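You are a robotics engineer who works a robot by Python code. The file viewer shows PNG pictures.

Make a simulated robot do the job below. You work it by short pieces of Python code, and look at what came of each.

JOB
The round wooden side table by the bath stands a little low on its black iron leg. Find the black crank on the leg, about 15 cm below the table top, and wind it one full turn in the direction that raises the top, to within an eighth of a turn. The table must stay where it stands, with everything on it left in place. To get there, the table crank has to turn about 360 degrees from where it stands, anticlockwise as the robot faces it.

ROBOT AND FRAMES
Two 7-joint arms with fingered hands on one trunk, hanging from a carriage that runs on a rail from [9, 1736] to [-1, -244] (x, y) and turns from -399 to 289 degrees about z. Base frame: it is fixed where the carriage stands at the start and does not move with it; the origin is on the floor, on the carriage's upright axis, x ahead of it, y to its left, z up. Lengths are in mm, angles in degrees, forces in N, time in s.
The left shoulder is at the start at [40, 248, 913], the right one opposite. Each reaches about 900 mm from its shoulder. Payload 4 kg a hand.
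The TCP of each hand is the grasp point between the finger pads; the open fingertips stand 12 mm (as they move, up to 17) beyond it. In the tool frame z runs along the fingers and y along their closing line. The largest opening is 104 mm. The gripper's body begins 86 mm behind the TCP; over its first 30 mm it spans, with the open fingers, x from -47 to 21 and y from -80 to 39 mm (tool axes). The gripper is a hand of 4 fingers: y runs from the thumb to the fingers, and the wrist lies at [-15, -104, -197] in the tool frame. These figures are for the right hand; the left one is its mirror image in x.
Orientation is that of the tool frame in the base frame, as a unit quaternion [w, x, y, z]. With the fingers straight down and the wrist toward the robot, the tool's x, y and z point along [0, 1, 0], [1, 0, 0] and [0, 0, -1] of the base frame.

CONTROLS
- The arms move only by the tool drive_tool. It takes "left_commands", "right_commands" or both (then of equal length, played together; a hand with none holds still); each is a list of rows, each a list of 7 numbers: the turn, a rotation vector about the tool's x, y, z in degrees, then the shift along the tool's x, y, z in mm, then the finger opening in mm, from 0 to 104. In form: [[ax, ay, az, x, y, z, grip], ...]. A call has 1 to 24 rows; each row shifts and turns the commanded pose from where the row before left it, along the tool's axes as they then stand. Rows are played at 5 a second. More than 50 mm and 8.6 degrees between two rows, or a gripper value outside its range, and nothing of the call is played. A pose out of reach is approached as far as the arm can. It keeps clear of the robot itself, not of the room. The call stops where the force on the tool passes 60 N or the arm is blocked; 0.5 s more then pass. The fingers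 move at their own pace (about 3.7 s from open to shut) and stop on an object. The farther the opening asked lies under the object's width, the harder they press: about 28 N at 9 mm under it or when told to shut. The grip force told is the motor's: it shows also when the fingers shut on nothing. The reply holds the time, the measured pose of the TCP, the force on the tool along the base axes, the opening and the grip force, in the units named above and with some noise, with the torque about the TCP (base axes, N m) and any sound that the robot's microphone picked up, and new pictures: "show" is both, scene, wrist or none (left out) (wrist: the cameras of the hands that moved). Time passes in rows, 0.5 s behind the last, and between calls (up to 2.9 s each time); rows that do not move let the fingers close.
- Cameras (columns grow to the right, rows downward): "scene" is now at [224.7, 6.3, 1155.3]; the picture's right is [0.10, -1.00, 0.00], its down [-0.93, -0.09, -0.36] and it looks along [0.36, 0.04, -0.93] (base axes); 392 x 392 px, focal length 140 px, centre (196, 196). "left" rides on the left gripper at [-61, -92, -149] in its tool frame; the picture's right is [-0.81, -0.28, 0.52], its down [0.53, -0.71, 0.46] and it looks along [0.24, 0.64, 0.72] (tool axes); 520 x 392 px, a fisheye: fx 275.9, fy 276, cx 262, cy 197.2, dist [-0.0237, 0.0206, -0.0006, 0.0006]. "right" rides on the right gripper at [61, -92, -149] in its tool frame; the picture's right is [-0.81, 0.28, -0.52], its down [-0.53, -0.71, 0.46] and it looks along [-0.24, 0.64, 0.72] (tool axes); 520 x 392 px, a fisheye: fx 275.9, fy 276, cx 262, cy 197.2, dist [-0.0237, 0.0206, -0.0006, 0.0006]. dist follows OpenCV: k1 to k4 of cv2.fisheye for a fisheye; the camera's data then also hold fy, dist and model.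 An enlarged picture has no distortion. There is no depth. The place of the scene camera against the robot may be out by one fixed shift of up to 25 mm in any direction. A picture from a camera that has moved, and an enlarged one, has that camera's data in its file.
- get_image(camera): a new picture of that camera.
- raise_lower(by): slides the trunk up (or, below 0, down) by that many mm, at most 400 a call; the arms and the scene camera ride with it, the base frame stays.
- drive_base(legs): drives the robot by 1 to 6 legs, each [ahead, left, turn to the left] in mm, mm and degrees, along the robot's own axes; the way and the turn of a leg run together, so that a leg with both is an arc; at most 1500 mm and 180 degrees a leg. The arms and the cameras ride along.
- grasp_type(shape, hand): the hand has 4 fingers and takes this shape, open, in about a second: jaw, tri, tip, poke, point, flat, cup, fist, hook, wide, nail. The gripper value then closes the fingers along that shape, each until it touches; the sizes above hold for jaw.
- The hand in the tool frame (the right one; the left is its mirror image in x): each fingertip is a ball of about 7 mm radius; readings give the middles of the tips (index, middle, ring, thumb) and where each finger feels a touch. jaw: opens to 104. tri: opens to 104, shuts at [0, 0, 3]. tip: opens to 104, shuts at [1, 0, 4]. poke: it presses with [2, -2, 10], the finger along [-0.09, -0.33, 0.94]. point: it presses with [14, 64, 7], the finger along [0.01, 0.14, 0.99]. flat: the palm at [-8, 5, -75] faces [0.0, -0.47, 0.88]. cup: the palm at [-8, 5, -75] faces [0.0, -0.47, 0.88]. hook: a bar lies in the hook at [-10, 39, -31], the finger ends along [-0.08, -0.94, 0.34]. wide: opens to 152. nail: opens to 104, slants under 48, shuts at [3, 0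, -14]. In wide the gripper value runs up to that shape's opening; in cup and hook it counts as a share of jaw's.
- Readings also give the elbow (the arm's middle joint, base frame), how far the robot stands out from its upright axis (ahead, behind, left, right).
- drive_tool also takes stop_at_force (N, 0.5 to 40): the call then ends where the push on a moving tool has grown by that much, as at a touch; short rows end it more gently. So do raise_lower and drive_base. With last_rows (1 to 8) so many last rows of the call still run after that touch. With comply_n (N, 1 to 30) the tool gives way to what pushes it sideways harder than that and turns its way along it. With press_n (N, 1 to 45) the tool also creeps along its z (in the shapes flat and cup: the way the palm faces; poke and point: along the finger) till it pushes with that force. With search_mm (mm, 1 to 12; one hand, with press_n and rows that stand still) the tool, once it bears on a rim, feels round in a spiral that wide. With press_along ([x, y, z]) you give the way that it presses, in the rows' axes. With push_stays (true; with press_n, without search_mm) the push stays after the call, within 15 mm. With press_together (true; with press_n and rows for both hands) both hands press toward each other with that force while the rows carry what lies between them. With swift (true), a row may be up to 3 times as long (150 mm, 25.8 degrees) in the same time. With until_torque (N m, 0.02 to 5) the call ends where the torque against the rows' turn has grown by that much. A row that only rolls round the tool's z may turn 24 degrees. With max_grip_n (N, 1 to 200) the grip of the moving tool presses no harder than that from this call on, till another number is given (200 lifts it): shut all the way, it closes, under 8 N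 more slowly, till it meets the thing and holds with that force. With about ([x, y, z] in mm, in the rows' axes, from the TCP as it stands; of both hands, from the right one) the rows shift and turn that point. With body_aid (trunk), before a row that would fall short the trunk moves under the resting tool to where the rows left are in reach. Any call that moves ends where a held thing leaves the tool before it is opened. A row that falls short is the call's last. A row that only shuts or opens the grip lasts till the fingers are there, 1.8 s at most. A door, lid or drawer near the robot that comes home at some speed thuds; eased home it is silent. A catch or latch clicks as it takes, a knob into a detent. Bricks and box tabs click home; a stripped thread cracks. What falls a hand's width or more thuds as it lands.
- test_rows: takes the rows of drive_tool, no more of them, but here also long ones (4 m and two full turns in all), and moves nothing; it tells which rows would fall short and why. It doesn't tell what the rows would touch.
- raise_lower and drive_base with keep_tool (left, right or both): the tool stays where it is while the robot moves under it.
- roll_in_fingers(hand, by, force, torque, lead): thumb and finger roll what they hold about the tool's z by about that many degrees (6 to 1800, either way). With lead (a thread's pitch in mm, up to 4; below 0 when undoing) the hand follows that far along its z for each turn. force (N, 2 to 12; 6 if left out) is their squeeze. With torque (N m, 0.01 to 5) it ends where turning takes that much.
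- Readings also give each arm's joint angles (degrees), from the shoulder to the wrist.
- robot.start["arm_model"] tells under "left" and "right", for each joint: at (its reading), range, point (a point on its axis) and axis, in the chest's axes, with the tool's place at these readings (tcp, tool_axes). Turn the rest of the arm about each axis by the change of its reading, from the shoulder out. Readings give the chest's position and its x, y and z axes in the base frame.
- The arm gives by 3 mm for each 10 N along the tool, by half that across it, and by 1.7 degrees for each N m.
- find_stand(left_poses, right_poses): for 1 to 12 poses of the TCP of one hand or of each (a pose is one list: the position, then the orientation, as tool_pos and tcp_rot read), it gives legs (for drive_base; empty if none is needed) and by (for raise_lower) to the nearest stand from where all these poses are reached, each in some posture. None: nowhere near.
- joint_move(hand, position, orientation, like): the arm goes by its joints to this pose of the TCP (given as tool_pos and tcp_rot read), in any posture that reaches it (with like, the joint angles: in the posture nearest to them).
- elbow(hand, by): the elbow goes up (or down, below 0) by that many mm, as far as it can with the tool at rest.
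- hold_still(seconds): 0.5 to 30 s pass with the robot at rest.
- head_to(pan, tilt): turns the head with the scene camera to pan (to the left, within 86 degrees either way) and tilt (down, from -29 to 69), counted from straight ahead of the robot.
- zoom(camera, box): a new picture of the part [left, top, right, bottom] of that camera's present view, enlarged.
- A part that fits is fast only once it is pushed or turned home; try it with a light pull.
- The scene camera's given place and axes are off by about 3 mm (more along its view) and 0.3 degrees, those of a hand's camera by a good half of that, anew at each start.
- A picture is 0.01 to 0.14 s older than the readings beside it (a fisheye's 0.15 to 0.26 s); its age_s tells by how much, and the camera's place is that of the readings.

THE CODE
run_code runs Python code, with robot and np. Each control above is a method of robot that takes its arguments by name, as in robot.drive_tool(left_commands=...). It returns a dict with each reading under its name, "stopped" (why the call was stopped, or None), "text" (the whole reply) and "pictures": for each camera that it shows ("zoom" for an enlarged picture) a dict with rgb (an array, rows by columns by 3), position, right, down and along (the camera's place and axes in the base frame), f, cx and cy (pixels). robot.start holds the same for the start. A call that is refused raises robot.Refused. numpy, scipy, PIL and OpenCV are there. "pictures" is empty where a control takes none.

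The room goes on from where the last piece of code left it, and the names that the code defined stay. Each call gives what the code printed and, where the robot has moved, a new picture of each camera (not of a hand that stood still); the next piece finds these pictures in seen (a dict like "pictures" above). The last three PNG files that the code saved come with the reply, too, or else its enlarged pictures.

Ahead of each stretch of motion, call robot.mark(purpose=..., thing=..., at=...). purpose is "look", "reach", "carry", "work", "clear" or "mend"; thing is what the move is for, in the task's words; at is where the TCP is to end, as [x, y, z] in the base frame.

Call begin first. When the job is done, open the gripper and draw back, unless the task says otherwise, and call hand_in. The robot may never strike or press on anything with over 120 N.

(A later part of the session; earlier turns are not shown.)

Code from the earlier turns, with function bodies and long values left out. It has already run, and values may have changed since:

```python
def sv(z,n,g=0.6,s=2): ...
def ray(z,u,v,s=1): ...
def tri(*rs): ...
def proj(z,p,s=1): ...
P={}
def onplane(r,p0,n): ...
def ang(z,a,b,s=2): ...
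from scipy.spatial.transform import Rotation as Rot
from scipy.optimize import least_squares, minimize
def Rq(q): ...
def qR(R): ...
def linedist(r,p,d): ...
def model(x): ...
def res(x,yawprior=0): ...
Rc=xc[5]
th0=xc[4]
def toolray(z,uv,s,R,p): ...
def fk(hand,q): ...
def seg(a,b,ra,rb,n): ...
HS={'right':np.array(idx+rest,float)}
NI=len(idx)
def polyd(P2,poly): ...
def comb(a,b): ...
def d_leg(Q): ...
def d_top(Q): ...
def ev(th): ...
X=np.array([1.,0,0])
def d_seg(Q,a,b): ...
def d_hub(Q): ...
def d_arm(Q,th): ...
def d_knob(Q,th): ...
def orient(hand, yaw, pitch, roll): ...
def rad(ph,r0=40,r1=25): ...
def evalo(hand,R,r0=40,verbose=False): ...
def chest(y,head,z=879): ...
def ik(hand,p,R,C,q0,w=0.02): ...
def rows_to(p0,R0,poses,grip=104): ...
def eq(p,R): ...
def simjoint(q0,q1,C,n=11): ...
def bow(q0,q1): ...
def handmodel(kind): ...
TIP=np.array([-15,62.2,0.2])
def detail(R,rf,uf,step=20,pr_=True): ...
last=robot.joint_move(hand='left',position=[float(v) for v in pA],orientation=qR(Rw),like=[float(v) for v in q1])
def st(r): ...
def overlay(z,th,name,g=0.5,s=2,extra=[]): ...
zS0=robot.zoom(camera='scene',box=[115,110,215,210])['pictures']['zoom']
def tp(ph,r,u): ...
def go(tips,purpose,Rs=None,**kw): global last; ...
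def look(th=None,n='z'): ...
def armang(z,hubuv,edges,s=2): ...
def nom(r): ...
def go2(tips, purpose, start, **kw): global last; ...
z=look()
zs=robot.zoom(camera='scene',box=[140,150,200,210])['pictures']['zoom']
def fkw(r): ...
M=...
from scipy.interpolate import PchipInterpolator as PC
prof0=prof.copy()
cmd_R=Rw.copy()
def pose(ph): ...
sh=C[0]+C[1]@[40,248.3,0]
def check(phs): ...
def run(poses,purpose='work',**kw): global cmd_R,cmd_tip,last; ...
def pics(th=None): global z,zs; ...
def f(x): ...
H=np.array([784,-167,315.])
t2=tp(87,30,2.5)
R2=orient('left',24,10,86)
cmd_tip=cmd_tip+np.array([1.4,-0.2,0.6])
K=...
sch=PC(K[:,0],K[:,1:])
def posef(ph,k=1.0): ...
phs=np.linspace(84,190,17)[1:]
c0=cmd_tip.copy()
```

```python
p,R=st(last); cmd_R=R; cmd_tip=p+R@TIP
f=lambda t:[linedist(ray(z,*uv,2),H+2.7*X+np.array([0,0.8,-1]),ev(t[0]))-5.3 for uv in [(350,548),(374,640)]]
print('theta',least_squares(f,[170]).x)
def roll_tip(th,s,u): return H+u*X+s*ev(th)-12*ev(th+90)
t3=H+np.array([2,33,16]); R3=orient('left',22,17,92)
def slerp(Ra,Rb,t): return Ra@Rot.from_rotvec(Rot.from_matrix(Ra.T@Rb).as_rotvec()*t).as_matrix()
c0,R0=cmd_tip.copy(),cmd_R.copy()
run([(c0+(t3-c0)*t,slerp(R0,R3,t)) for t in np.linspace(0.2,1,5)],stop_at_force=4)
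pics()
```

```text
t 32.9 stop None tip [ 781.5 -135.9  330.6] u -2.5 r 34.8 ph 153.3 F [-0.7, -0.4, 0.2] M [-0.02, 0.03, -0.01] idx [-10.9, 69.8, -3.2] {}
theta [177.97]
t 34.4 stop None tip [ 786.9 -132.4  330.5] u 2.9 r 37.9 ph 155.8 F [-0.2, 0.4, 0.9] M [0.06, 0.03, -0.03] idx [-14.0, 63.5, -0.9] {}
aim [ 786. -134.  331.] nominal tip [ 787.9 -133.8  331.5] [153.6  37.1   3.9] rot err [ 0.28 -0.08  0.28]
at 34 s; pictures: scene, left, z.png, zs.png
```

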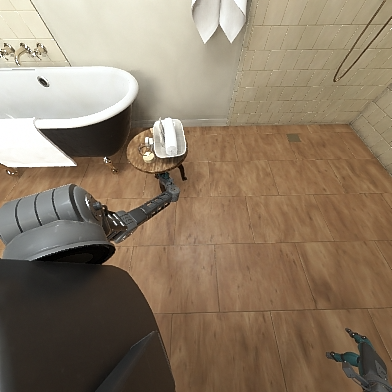

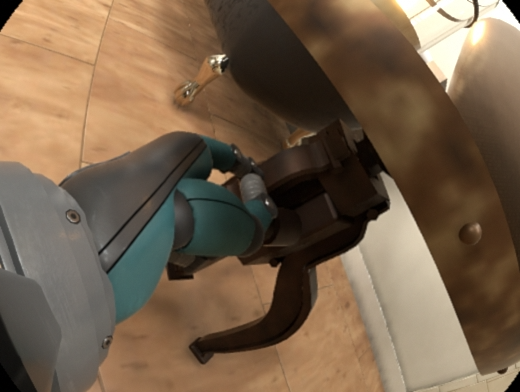

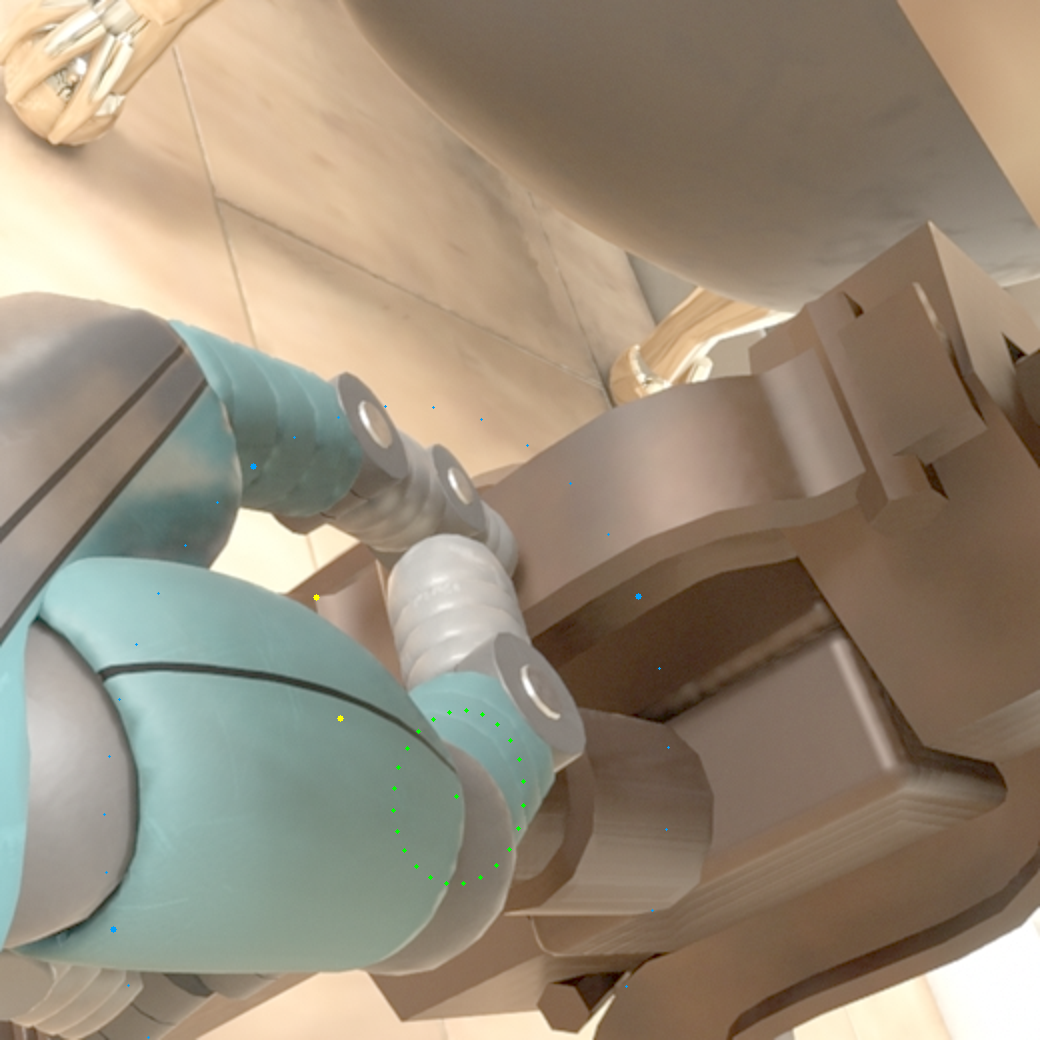

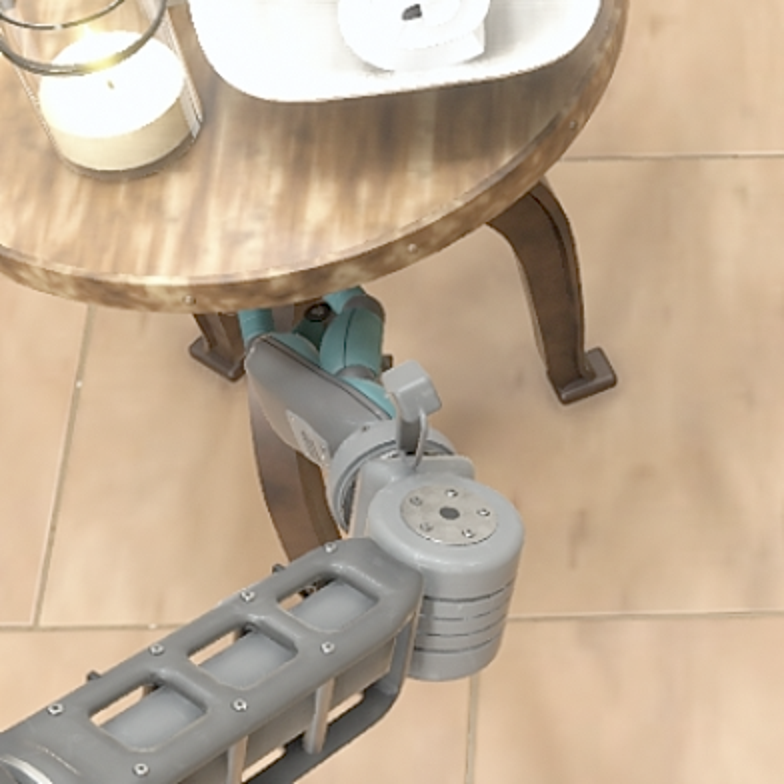

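```python
cmd_tip=cmd_tip+np.array([1.0,0.1,0.2])
def rollpose(th,k=1.0):
    s=33-7*np.radians(th-178); u=np.interp(th,[178,240,275],[2,2,4])
    R=orient('left',np.interp(th,[178,250,280],[22,17,12]),np.interp(th,[178,220],[17,18]),np.interp(th,[178,220],[92,95]))
    return roll_tip(th,s,u)+k*0.85*270/s*ev(th+90),R
run([rollpose(178,0),rollpose(179,0.6)]+[rollpose(th) for th in np.linspace(183,228,7)],stop_at_force=15)
print('expected tip',roll_tip(228,33-7*np.radians(50),2))
pics()
```

```text
t 36.7 stop None tip [ 785.8 -134.5  303.9] u 1.8 r 34.3 ph -161.2 F [-2.3, 5.6, 10.8] M [0.69, -0.23, 0.26] idx [-15.9, 66.6, -2.7] {'left_touch': [[-13.2, 69.2, 1.3], None, None, None]}
aim [ 786.  -146.4  297.3] nominal tip [ 787.1 -139.6  303.5] [-157.1   29.7    3.1] rot err [ 1.79 -0.78  0.82]
touch world [ 789.54 -133.67  300.  ]
expected tip [ 786.   -140.09  303.05]
at 37 s; pictures: scene, left, z.png, zs.png
```

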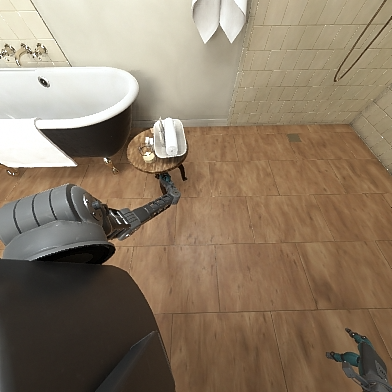

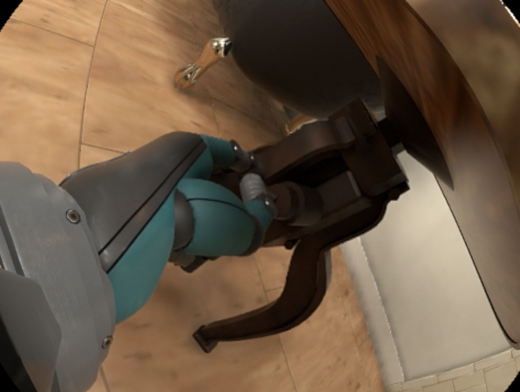

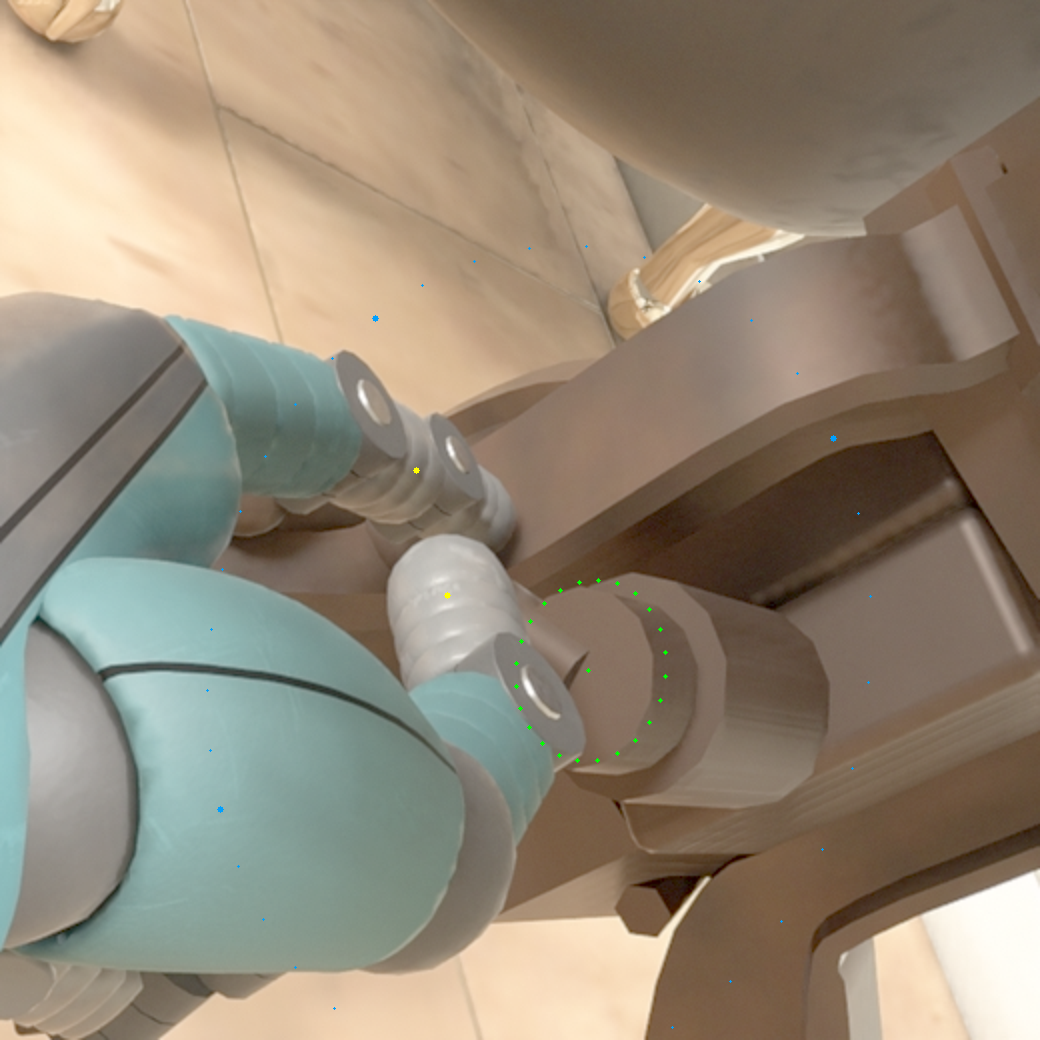

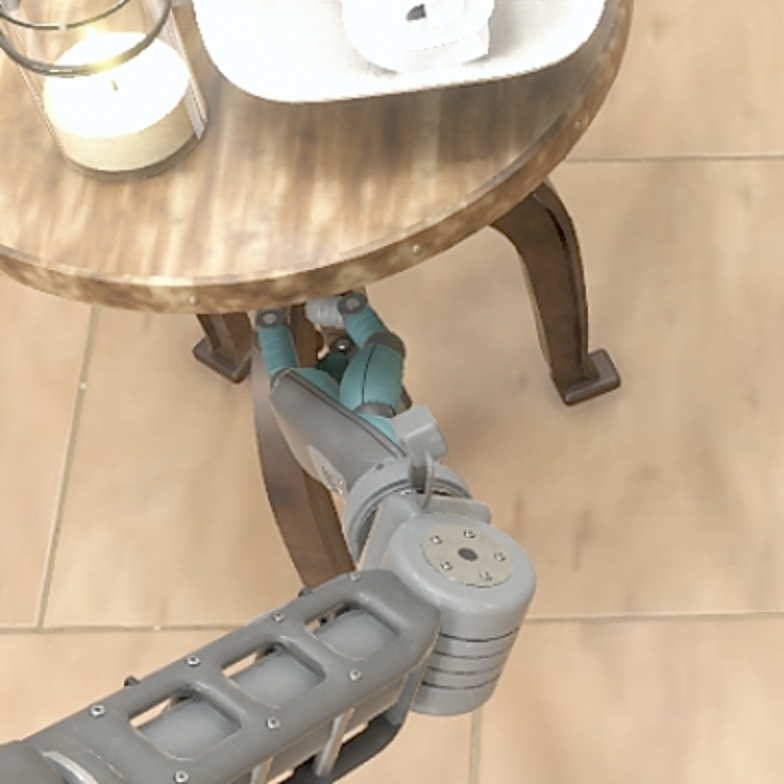

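```python
z221=z
zz=robot.zoom(camera='left',box=[205,150,295,240])['pictures']['zoom']; overlay(zz,221,'zz',g=0.42)
print(armang(z,(576,667),[(520,585),(585,650)]))
print(last['text'])
```

```text
(np.float64(-176.86889311380023), array([-0.79, -4.51]), array([ 784.  , -165.77,  313.3 ]))
clock: 36.7
left_tool_pos: [767.1, -200.4, 302.8]
left_tcp_rot: [0.612, 0.034, 0.772, -0.169]
left_contact_force: [-2.3, 5.6, 10.8]
left_moment: [0.69, -0.23, 0.26]
left_width: 0.0
left_finger_force: 0.1
left_shape: point
left_fingertips: [[-15.9, 66.6, -2.7], [9.7, -7.6, -58.2], [25.4, -9.9, -63.3], [-17.9, 30.9, -27.7]]
left_touch: [[-13.2, 69.2, 1.3], -, -, -]
left_joint angles: [-5.8, 16.3, 14.4, 56.2, 106.5, 52.8, 33.6]
left_elbow: [320.3, -89.2, 567.6]
right_tool_pos: [-90.3, -870.9, 425.8]
right_tcp_rot: [-0.001, 0.969, 0.246, 0.001]
right_contact_force: [-0.2, -0.2, -0.7]
right_moment: [-0.01, 0.0, -0.03]
right_width: 103.9
right_finger_force: 0.0
right_shape: jaw
right_fingertips: [[6.1, 58.7, 3.2], [-11.2, 58.7, 3.3], [-28.0, 59.1, 0.4], [0.0, -58.8, 1.6]]
right_joint angles: [1.3, 41.2, -8.6, 98.7, 32.2, -56.2, 14.6]
right_elbow: [-366.1, -507.2, 633.1]
left joints allow a turn about the tool's z of: [40.0, -50.0]
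trunk travel left (down, up): [-1.0, 762.0]
robot x, y, heading: [-1.0, -222.0, -61.5]
stands out: [604.0, 94.0, 744.0, 533.0]
chest position: [-0.7, -219.6, 878.8]
chest axes: [[0.4773, -0.8787, -0.0008], [0.8787, 0.4773, 0.001], [-0.0005, -0.0011, 1.0]]
head pan, tilt: [60.1, 62.0]
at 37 s; pictures: zz.png
```

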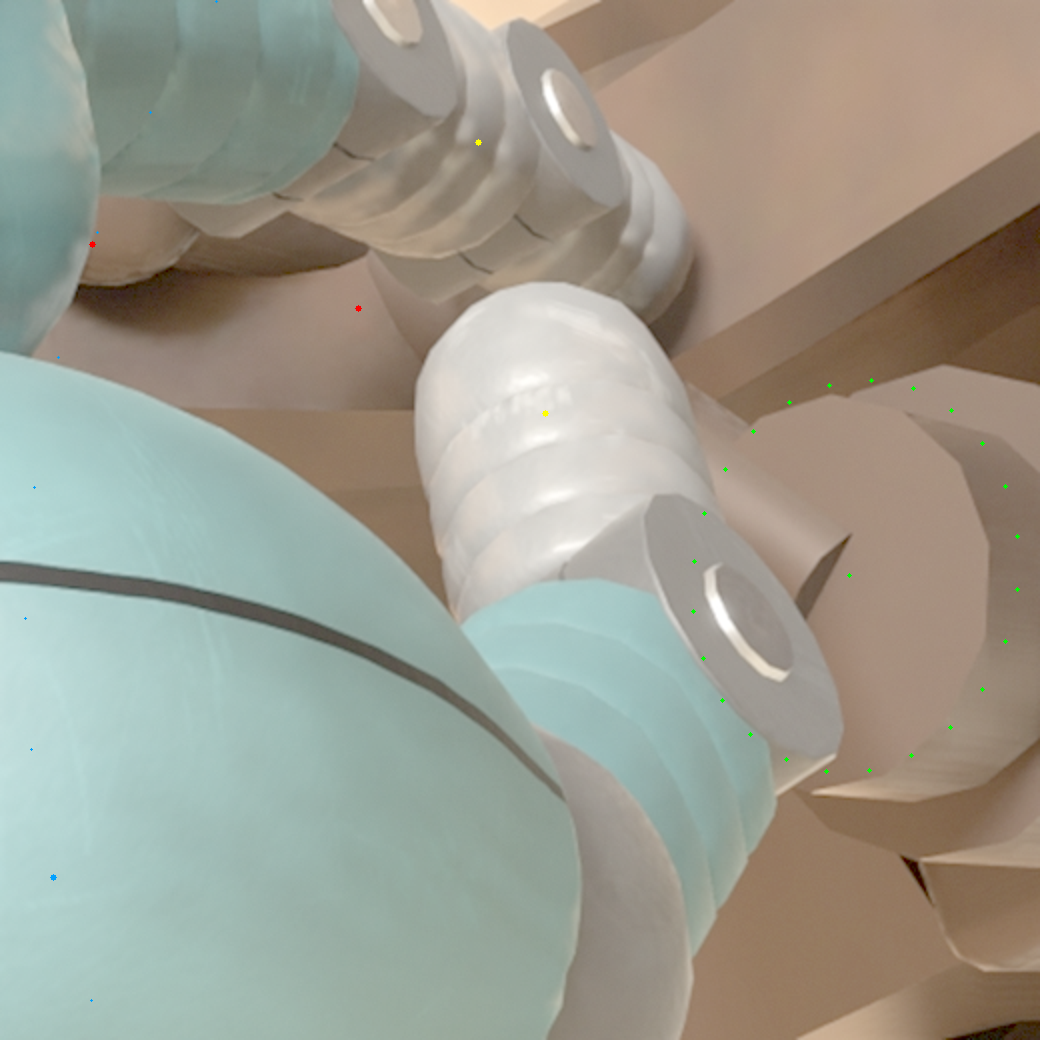

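```python
H=np.array([782.5,-167,314.3]); prof=prof0+np.array([-7,1.0])
P['kneeR']=M['kR']-M['hub']+H; P['kneeL']=M['kL']-M['hub']+H
def rollpose(th,k=1.0):
    s=25.5-5*np.radians(th-217); u=np.interp(th,[217,245,275],[1.5,2,4])
    R=orient('left',np.interp(th,[178,250,280],[22,17,12]),18,95)
    return roll_tip(th,s,u)+k*0.9*270/s*ev(th+90),R
ps=[(cmd_tip+[-0.5,3,6],cmd_R),rollpose(217,0),rollpose(217,0.1),rollpose(219,0.6)]+[rollpose(th) for th in np.linspace(223,258,7)]
print(np.array([t-H for t,_ in ps]))
run(ps,stop_at_force=16)
print('expected tip',roll_tip(258,25.5-5*np.radians(41),3))
pics()
```

```text
[[  3.    23.57 -10.97]
 [  1.5   27.59  -5.76]
 [  1.5   27.01  -6.52]
 [  1.54  23.61 -11.09]
 [  1.61  19.82 -15.37]
 [  1.71  17.66 -17.06]
 [  1.82  15.37 -18.47]
 [  1.92  12.97 -19.6 ]
 [  2.09  10.5  -20.45]
 [  2.48   7.98 -21.  ]
 [  2.87   5.45 -21.25]]
t 39.5 stop None tip [ 785.  -141.5  300.9] u 2.5 r 28.7 ph -152.3 F [-5.2, 12.2, 14.3] M [0.94, -0.34, 0.67] idx [-17.5, 66.6, -2.4] {'left_touch': [[-14.9, 70.3, 2.5], None, None, None]}
aim [ 785.4 -161.5  293. ] nominal tip [ 785.5 -146.9  299. ] [-142.7   25.3    3. ] rot err [ 2.07 -0.82  1.97]
touch world [ 789.96 -140.08  296.69]
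expected tip [ 785.5  -150.7   295.35]
at 40 s; pictures: scene, left, z.png, zs.png
```

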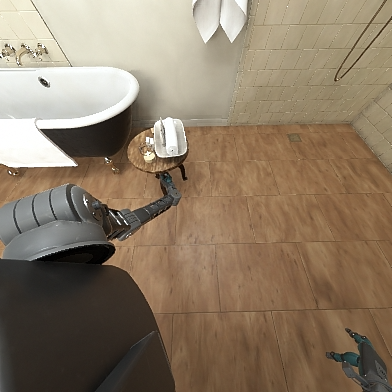

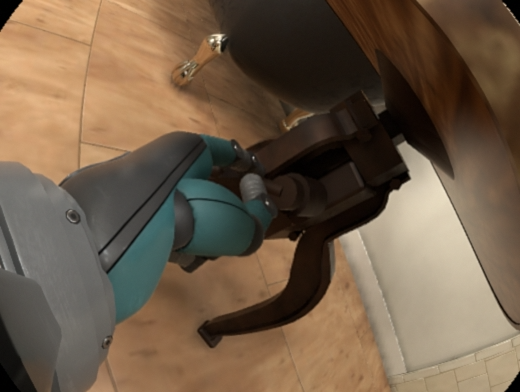

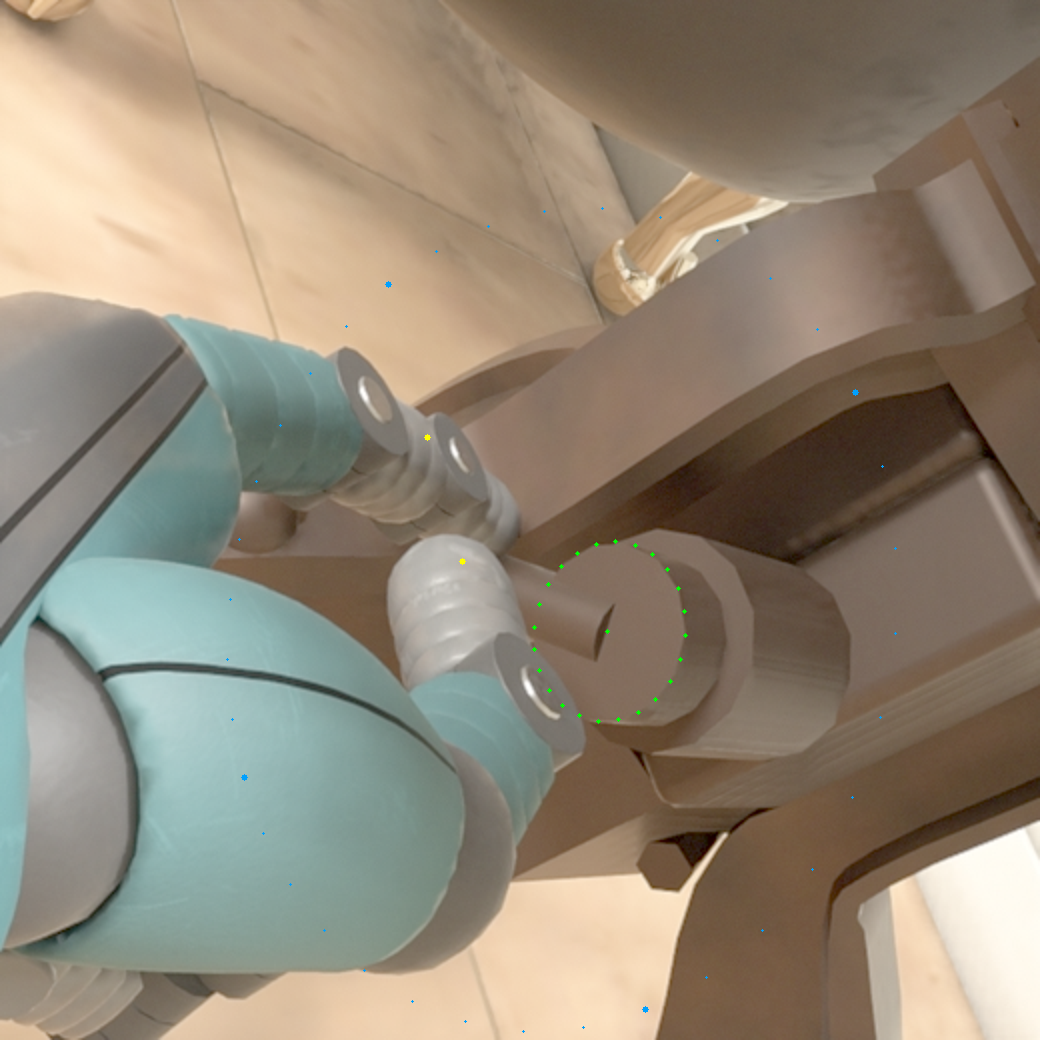

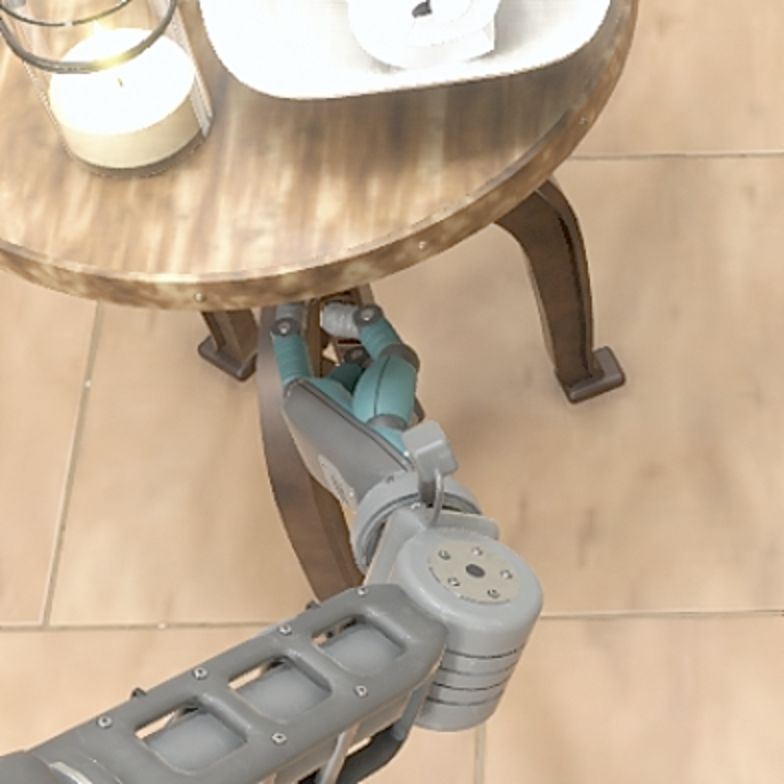

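```python
z228=z
c0=cmd_tip.copy(); t4=H+np.array([-2,26,-6.5])
run([(c0+(t4-c0)*t,cmd_R) for t in (0.3,0.6,0.85,1,1,1)],purpose='mend')
pics(228)
```

```text
t 42.2 stop None tip [ 782.4 -138.8  305.2] u -0.1 r 29.6 ph -162.2 F [-0.4, -0.4, 0.1] M [0.0, -0.01, -0.03] idx [-14.4, 63.6, -0.2] {}
aim [ 780.5 -141.   307.8] nominal tip [ 782.5 -140.1  306.1] [-163.    28.1   -0. ] rot err [ 0.14 -0.1   0.14]
at 42 s; pictures: scene, right, left, z.png, zs.png
```

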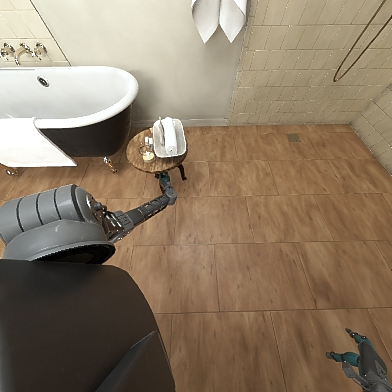

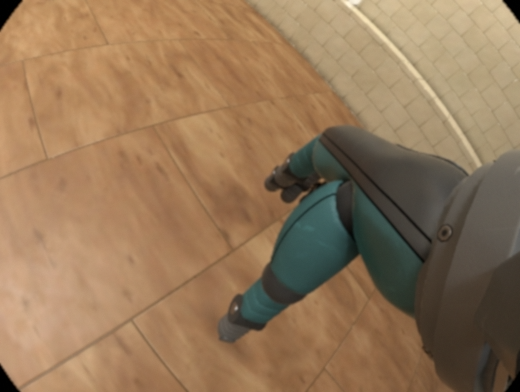

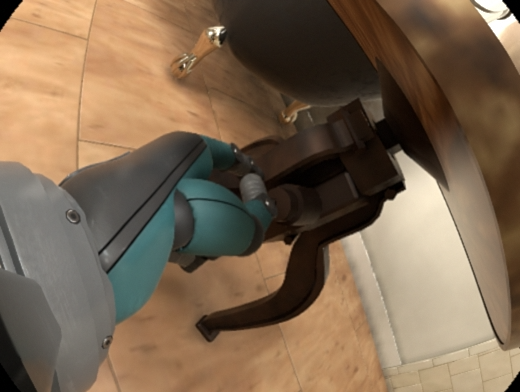

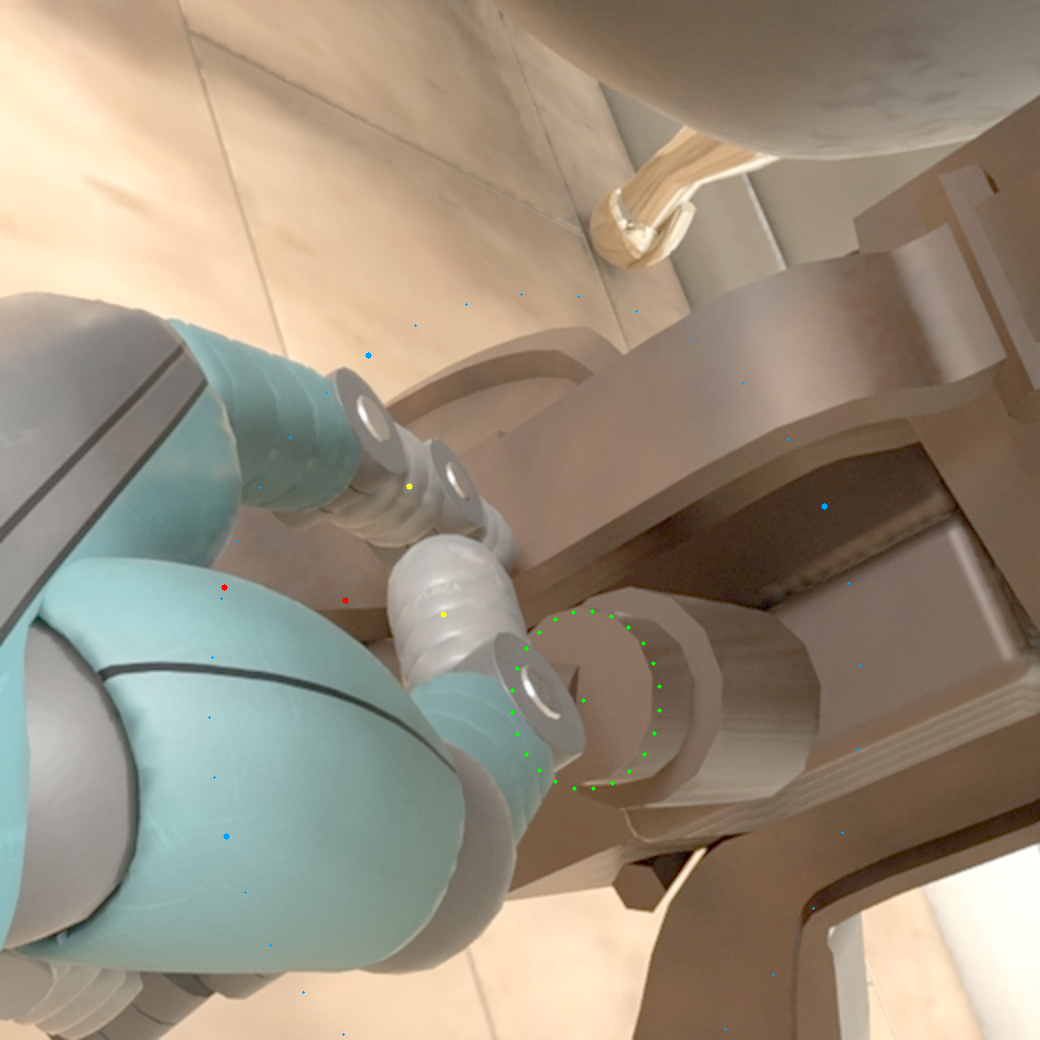

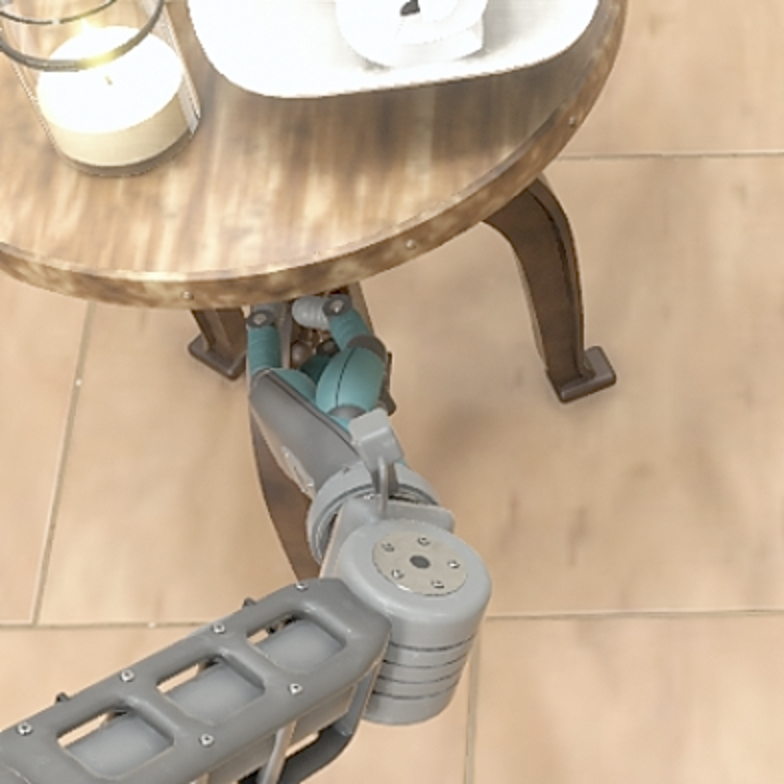

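```python
zz=robot.zoom(camera='left',box=[215,165,295,245])['pictures']['zoom']; overlay(zz,246,'zz',g=0.42)
p,R=st(last)
off=np.array([452,505])-proj(zS0,H+ev(th0)*Rc-24.2*X,2); off=off*zs['f']/zS0['f']; print(off)
for th in range(235,270,5): print(th,proj(zs,H+ev(th)*Rc-24.2*X,2)+off)
a1=onplane(ray(z,578,665,2),H,X);a2=onplane(ray(z,578,700,2),H,X); d=a2-a1; print('root edge ->',np.degrees(np.arctan2(d[2],-d[1]))-90+360)
a1=onplane(ray(z228,614,603,2),H,X);a2=onplane(ray(z228,597,660,2),H,X); d=a2-a1; print('root edge before ->',np.degrees(np.arctan2(d[2],-d[1]))-90+360)
zs3=robot.zoom(camera='scene',box=[150,162,180,192])['pictures']['zoom']; sv(zs3,'zs3',0.6)
```

```text
t 42.2 stop None tip [ 782.4 -138.8  305.2] u -0.1 r 29.6 ph -162.2 F [-0.4, -0.4, 0.1] M [0.0, -0.01, -0.03] idx [-14.4, 63.6, -0.2] {}
[-14.19 -26.27]
235 [290.95 349.05]
240 [298.71 351.43]
245 [306.67 353.44]
250 [314.78 355.07]
255 [322.97 356.31]
260 [331.2  357.16]
265 [339.42 357.6 ]
root edge -> 247.2002666336559
root edge before -> 226.60862586703394
at 42 s; pictures: zz.png, zs3.png
```

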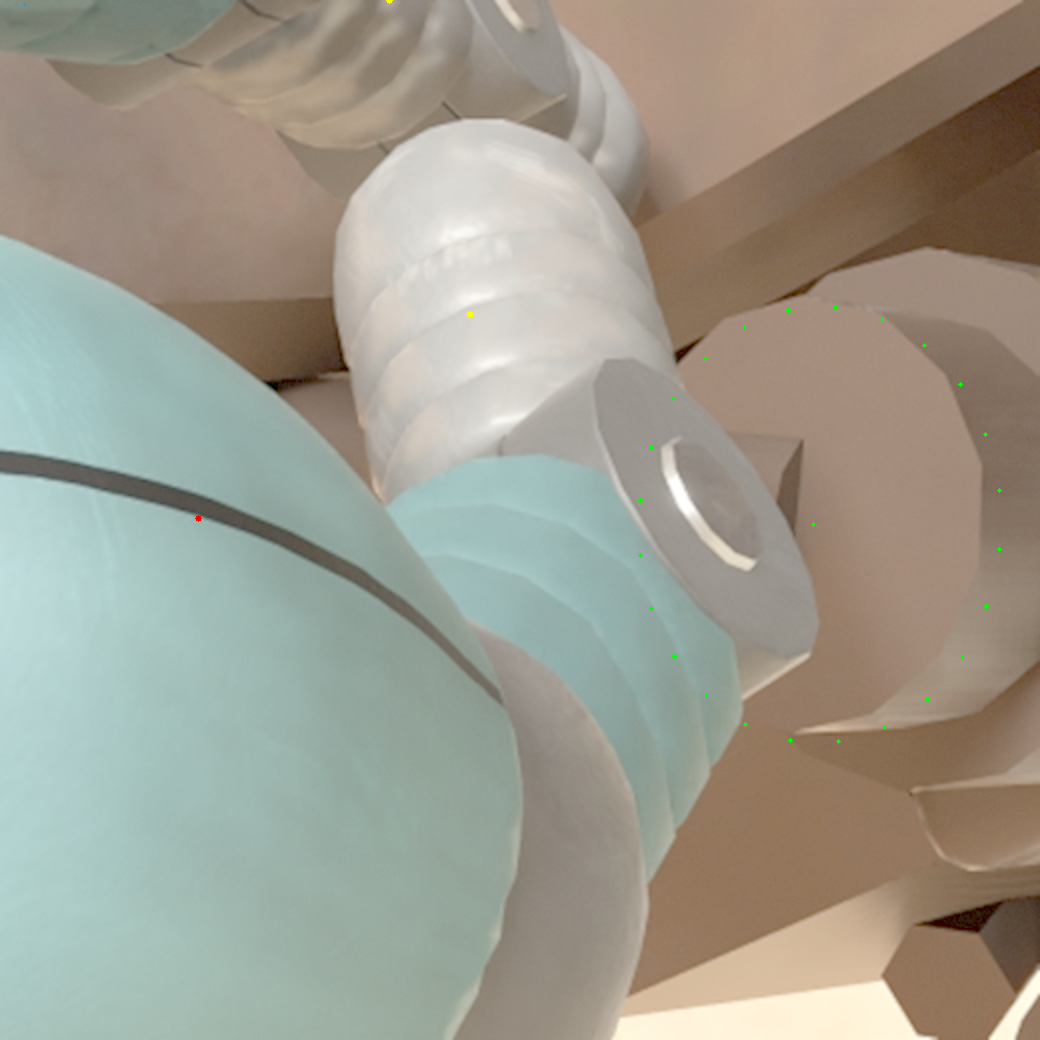

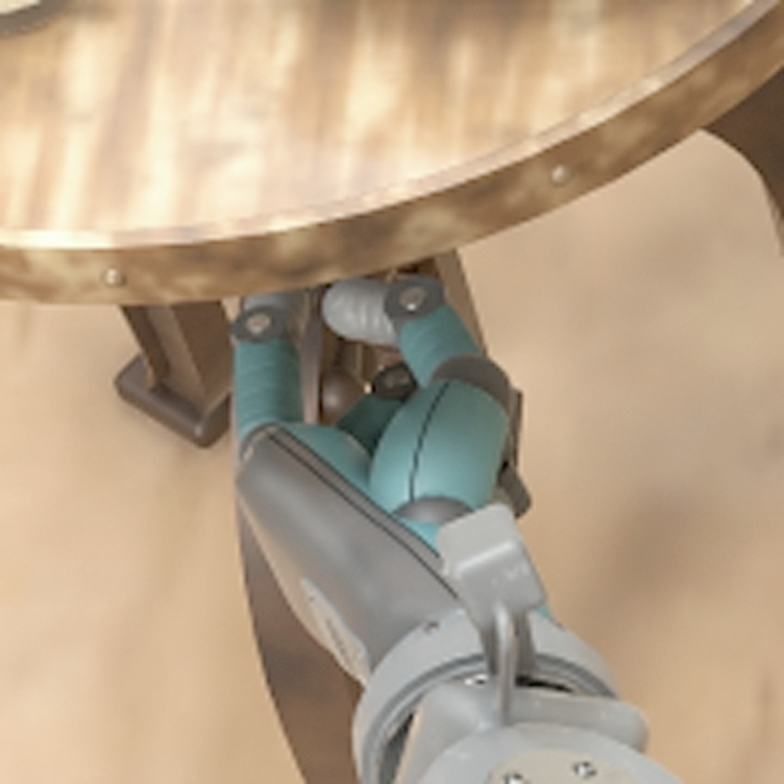

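```python
cmd_tip=np.array([782.2,-140.5,306.6])
CC=np.array([1,1.35,0.65])
def rp(th,s,u,yaw,pitch,k=1.0): return roll_tip(th,s,u)+k*270/s*CC*ev(th+90),orient('left',yaw,pitch,95)
def chk(th,s,u,yaw,pitch):
    t,R=rp(th,s,u,yaw,pitch,0); Sx=HS['left']; Q=t+(Sx[:,:3]-TIP)@R.T
    print(np.round([th,s,(d_leg(Q)-Sx[:,3]).min(),(d_hub(Q)-Sx[:,3]).min(),(d_knob(Q,th)-Sx[:,3])[:NI].min(),(d_knob(Q,th)-Sx[:,3])[NI:].min(),np.linalg.norm(Q[-2]-sh)],1))
A=[(th,25.5-5*np.radians(th-241),-1.5,np.interp(th,[241,278],[15.5,12]),18) for th in np.linspace(241,278,8)]
B=[(th,39-6*np.radians(th-278),np.interp(th,[278,342],[3,1.5]),np.interp(th,[278,310,342],[9,2,0]),np.interp(th,[278,342],[18,13])) for th in np.linspace(278,342,10)]
for a_ in A+B: chk(*a_)
run([rp(*A[0],k=0),rp(*A[0],k=0.35),rp(*A[0],k=0.7)]+[rp(*a_) for a_ in A[1:]],stop_at_force=17)
print('expected tip',rp(*A[-1],k=0)[0])
pics(278)
```

```text
[241.   25.5   2.7   8.3  18.2  30.  617.6]
[246.3  25.    2.5   7.9  18.6  28.2 618.6]
[251.6  24.6   3.1   7.5  19.   26.5 619.4]
[256.9  24.1   4.3   7.1  19.4  24.6 620.1]
[262.1  23.7   5.9   6.6  19.9  22.8 620.7]
[267.4  23.2   7.7   6.2  20.3  21.1 621.1]
[272.7  22.7   9.7   5.8  20.7  19.3 621.3]
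[278.   22.3  11.7   5.4  21.2  17.7 621.4]
[278.   39.    9.5  18.    6.7   8.8 634.9]
[285.1  38.3  13.8  17.4   7.2   8.  635.6]
[292.2  37.5  17.8  16.8   7.8   7.6 635.9]
[299.3  36.8  21.6  16.2   8.4   7.6 635.9]
[306.4  36.   25.2  15.6   9.    8.2 635.5]
[313.6  35.3  28.9  15.    9.6   9.1 635.1]
[320.7  34.5  32.6  14.1  10.3   9.3 634.8]
[327.8  33.8  36.   13.3  10.9   8.3 634.1]
[334.9  33.   39.1  12.5  11.5   7.4 633.2]
[342.   32.3  41.8  11.8  12.2   6.6 632.1]
t 45.7 stop None tip [ 778.3 -172.4  292.7] u -4.2 r 22.3 ph -76.1 F [0.4, -0.2, -0.6] M [0.0, 0.03, -0.01] idx [-14.4, 63.6, -0.2] {}
aim [ 781.  -174.4  291.7] nominal tip [ 778.3 -173.7  293.5] [-72.1  21.8  -4.2] rot err [0.26 0.23 0.24]
expected tip [ 781.   -158.22  290.58]
at 46 s; pictures: scene, left, z.png, zs.png
```

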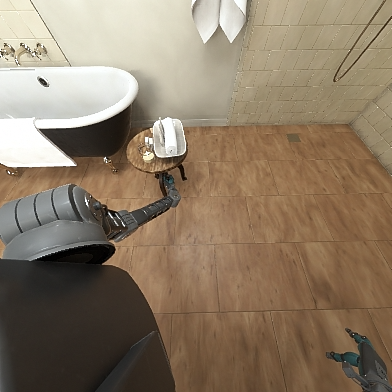

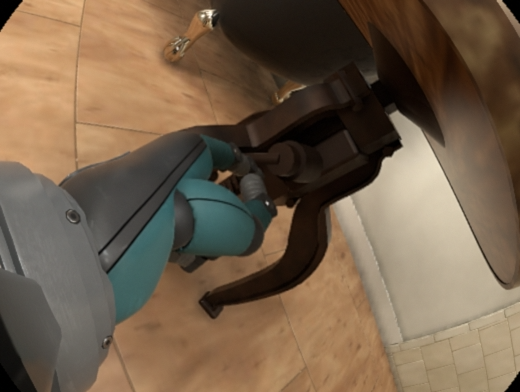

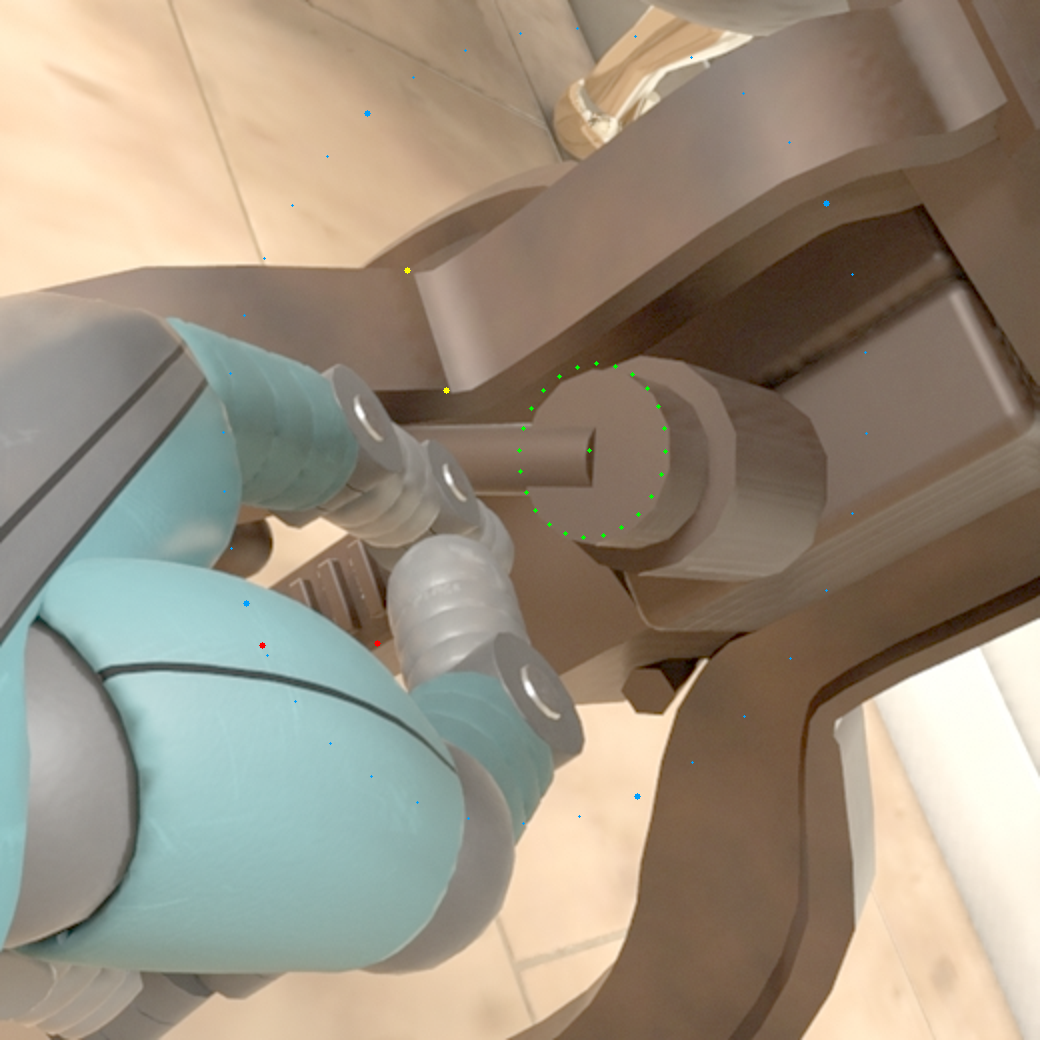

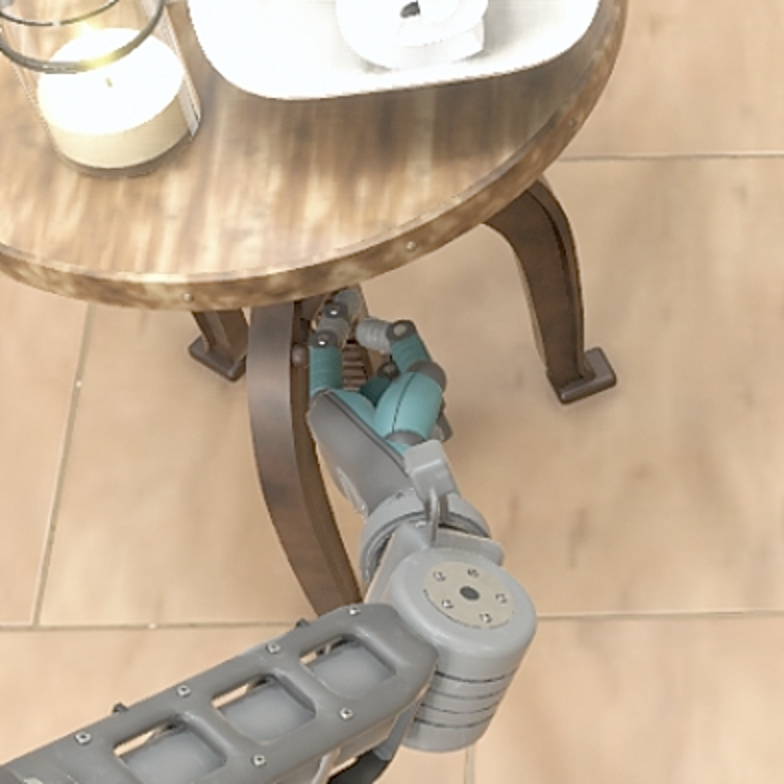

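```python
print(armang(z,(594,457),[(420,425),(520,424),(480,496),(525,495)])[0]%360)
cmd_tip=np.array([779.3,-174,292.8]); R0=cmd_R.copy(); R5=orient('left',12,18,95)
way=np.array([[-8.5,-3.5,-20.5],[-12.5,3,-18.5],[-13.5,11,-16],[-12,19,-14],[-8,24,-13],[-3,25.5,-12.5],[0.5,25,-12.5],[2.5,24.5,-12.5]])
for w in way:
    Sx=HS['left']; Q=H+w+(Sx[:,:3]-TIP)@R5.T
    print(w,np.round([(d_leg(Q)-Sx[:,3]).min(),(d_hub(Q)-Sx[:,3]).min(),(d_arm(Q,241)-Sx[:,3]).min(),(d_knob(Q,241)-Sx[:,3]).min()],1))
run([(H+w,R5) for w in way],purpose='mend',stop_at_force=4)
pics(241)
```

```text
240.9791683076299
[ -8.5  -3.5 -20.5] [25.7  4.6  4.9 23.7]
[-12.5   3.  -18.5] [21.1  6.9  4.3 21.3]
[-13.5  11.  -16. ] [15.7  8.1  4.2 19.8]
[-12.  19. -14.] [11.   9.2  5.6 19.7]
[ -8.  24. -13.] [ 8.   9.5  6.1 20.9]
[ -3.   25.5 -12.5] [ 4.9  8.8  5.1 22. ]
[  0.5  25.  -12.5] [ 1.7  8.   3.8 22. ]
[  2.5  24.5 -12.5] [-0.1  7.   3.2 22. ]
t 48.6 stop stopped in row 8 (left hand): the force on the tool changed by as much as was asked; the commanded pose now lies on the row's line, as far along as the tool got tip [ 781.4 -140.4  300. ] u -1.1 r 30.2 ph -151.7 F [-2.3, 0.4, 1.1] M [0.09, -0.04, 0.09] idx [-15.2, 63.0, 0.1] {'left_touch': [[-11.3, 69.4, 4.5], None, None, None]}
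aim [ 785.  -142.5  301.8] nominal tip [ 781.1 -141.2  300. ] [-151.    29.5   -1.4] rot err [0.36 0.16 0.49]
touch world [ 786.53 -137.04  293.82]
at 49 s; pictures: scene, left, z.png, zs.png
```

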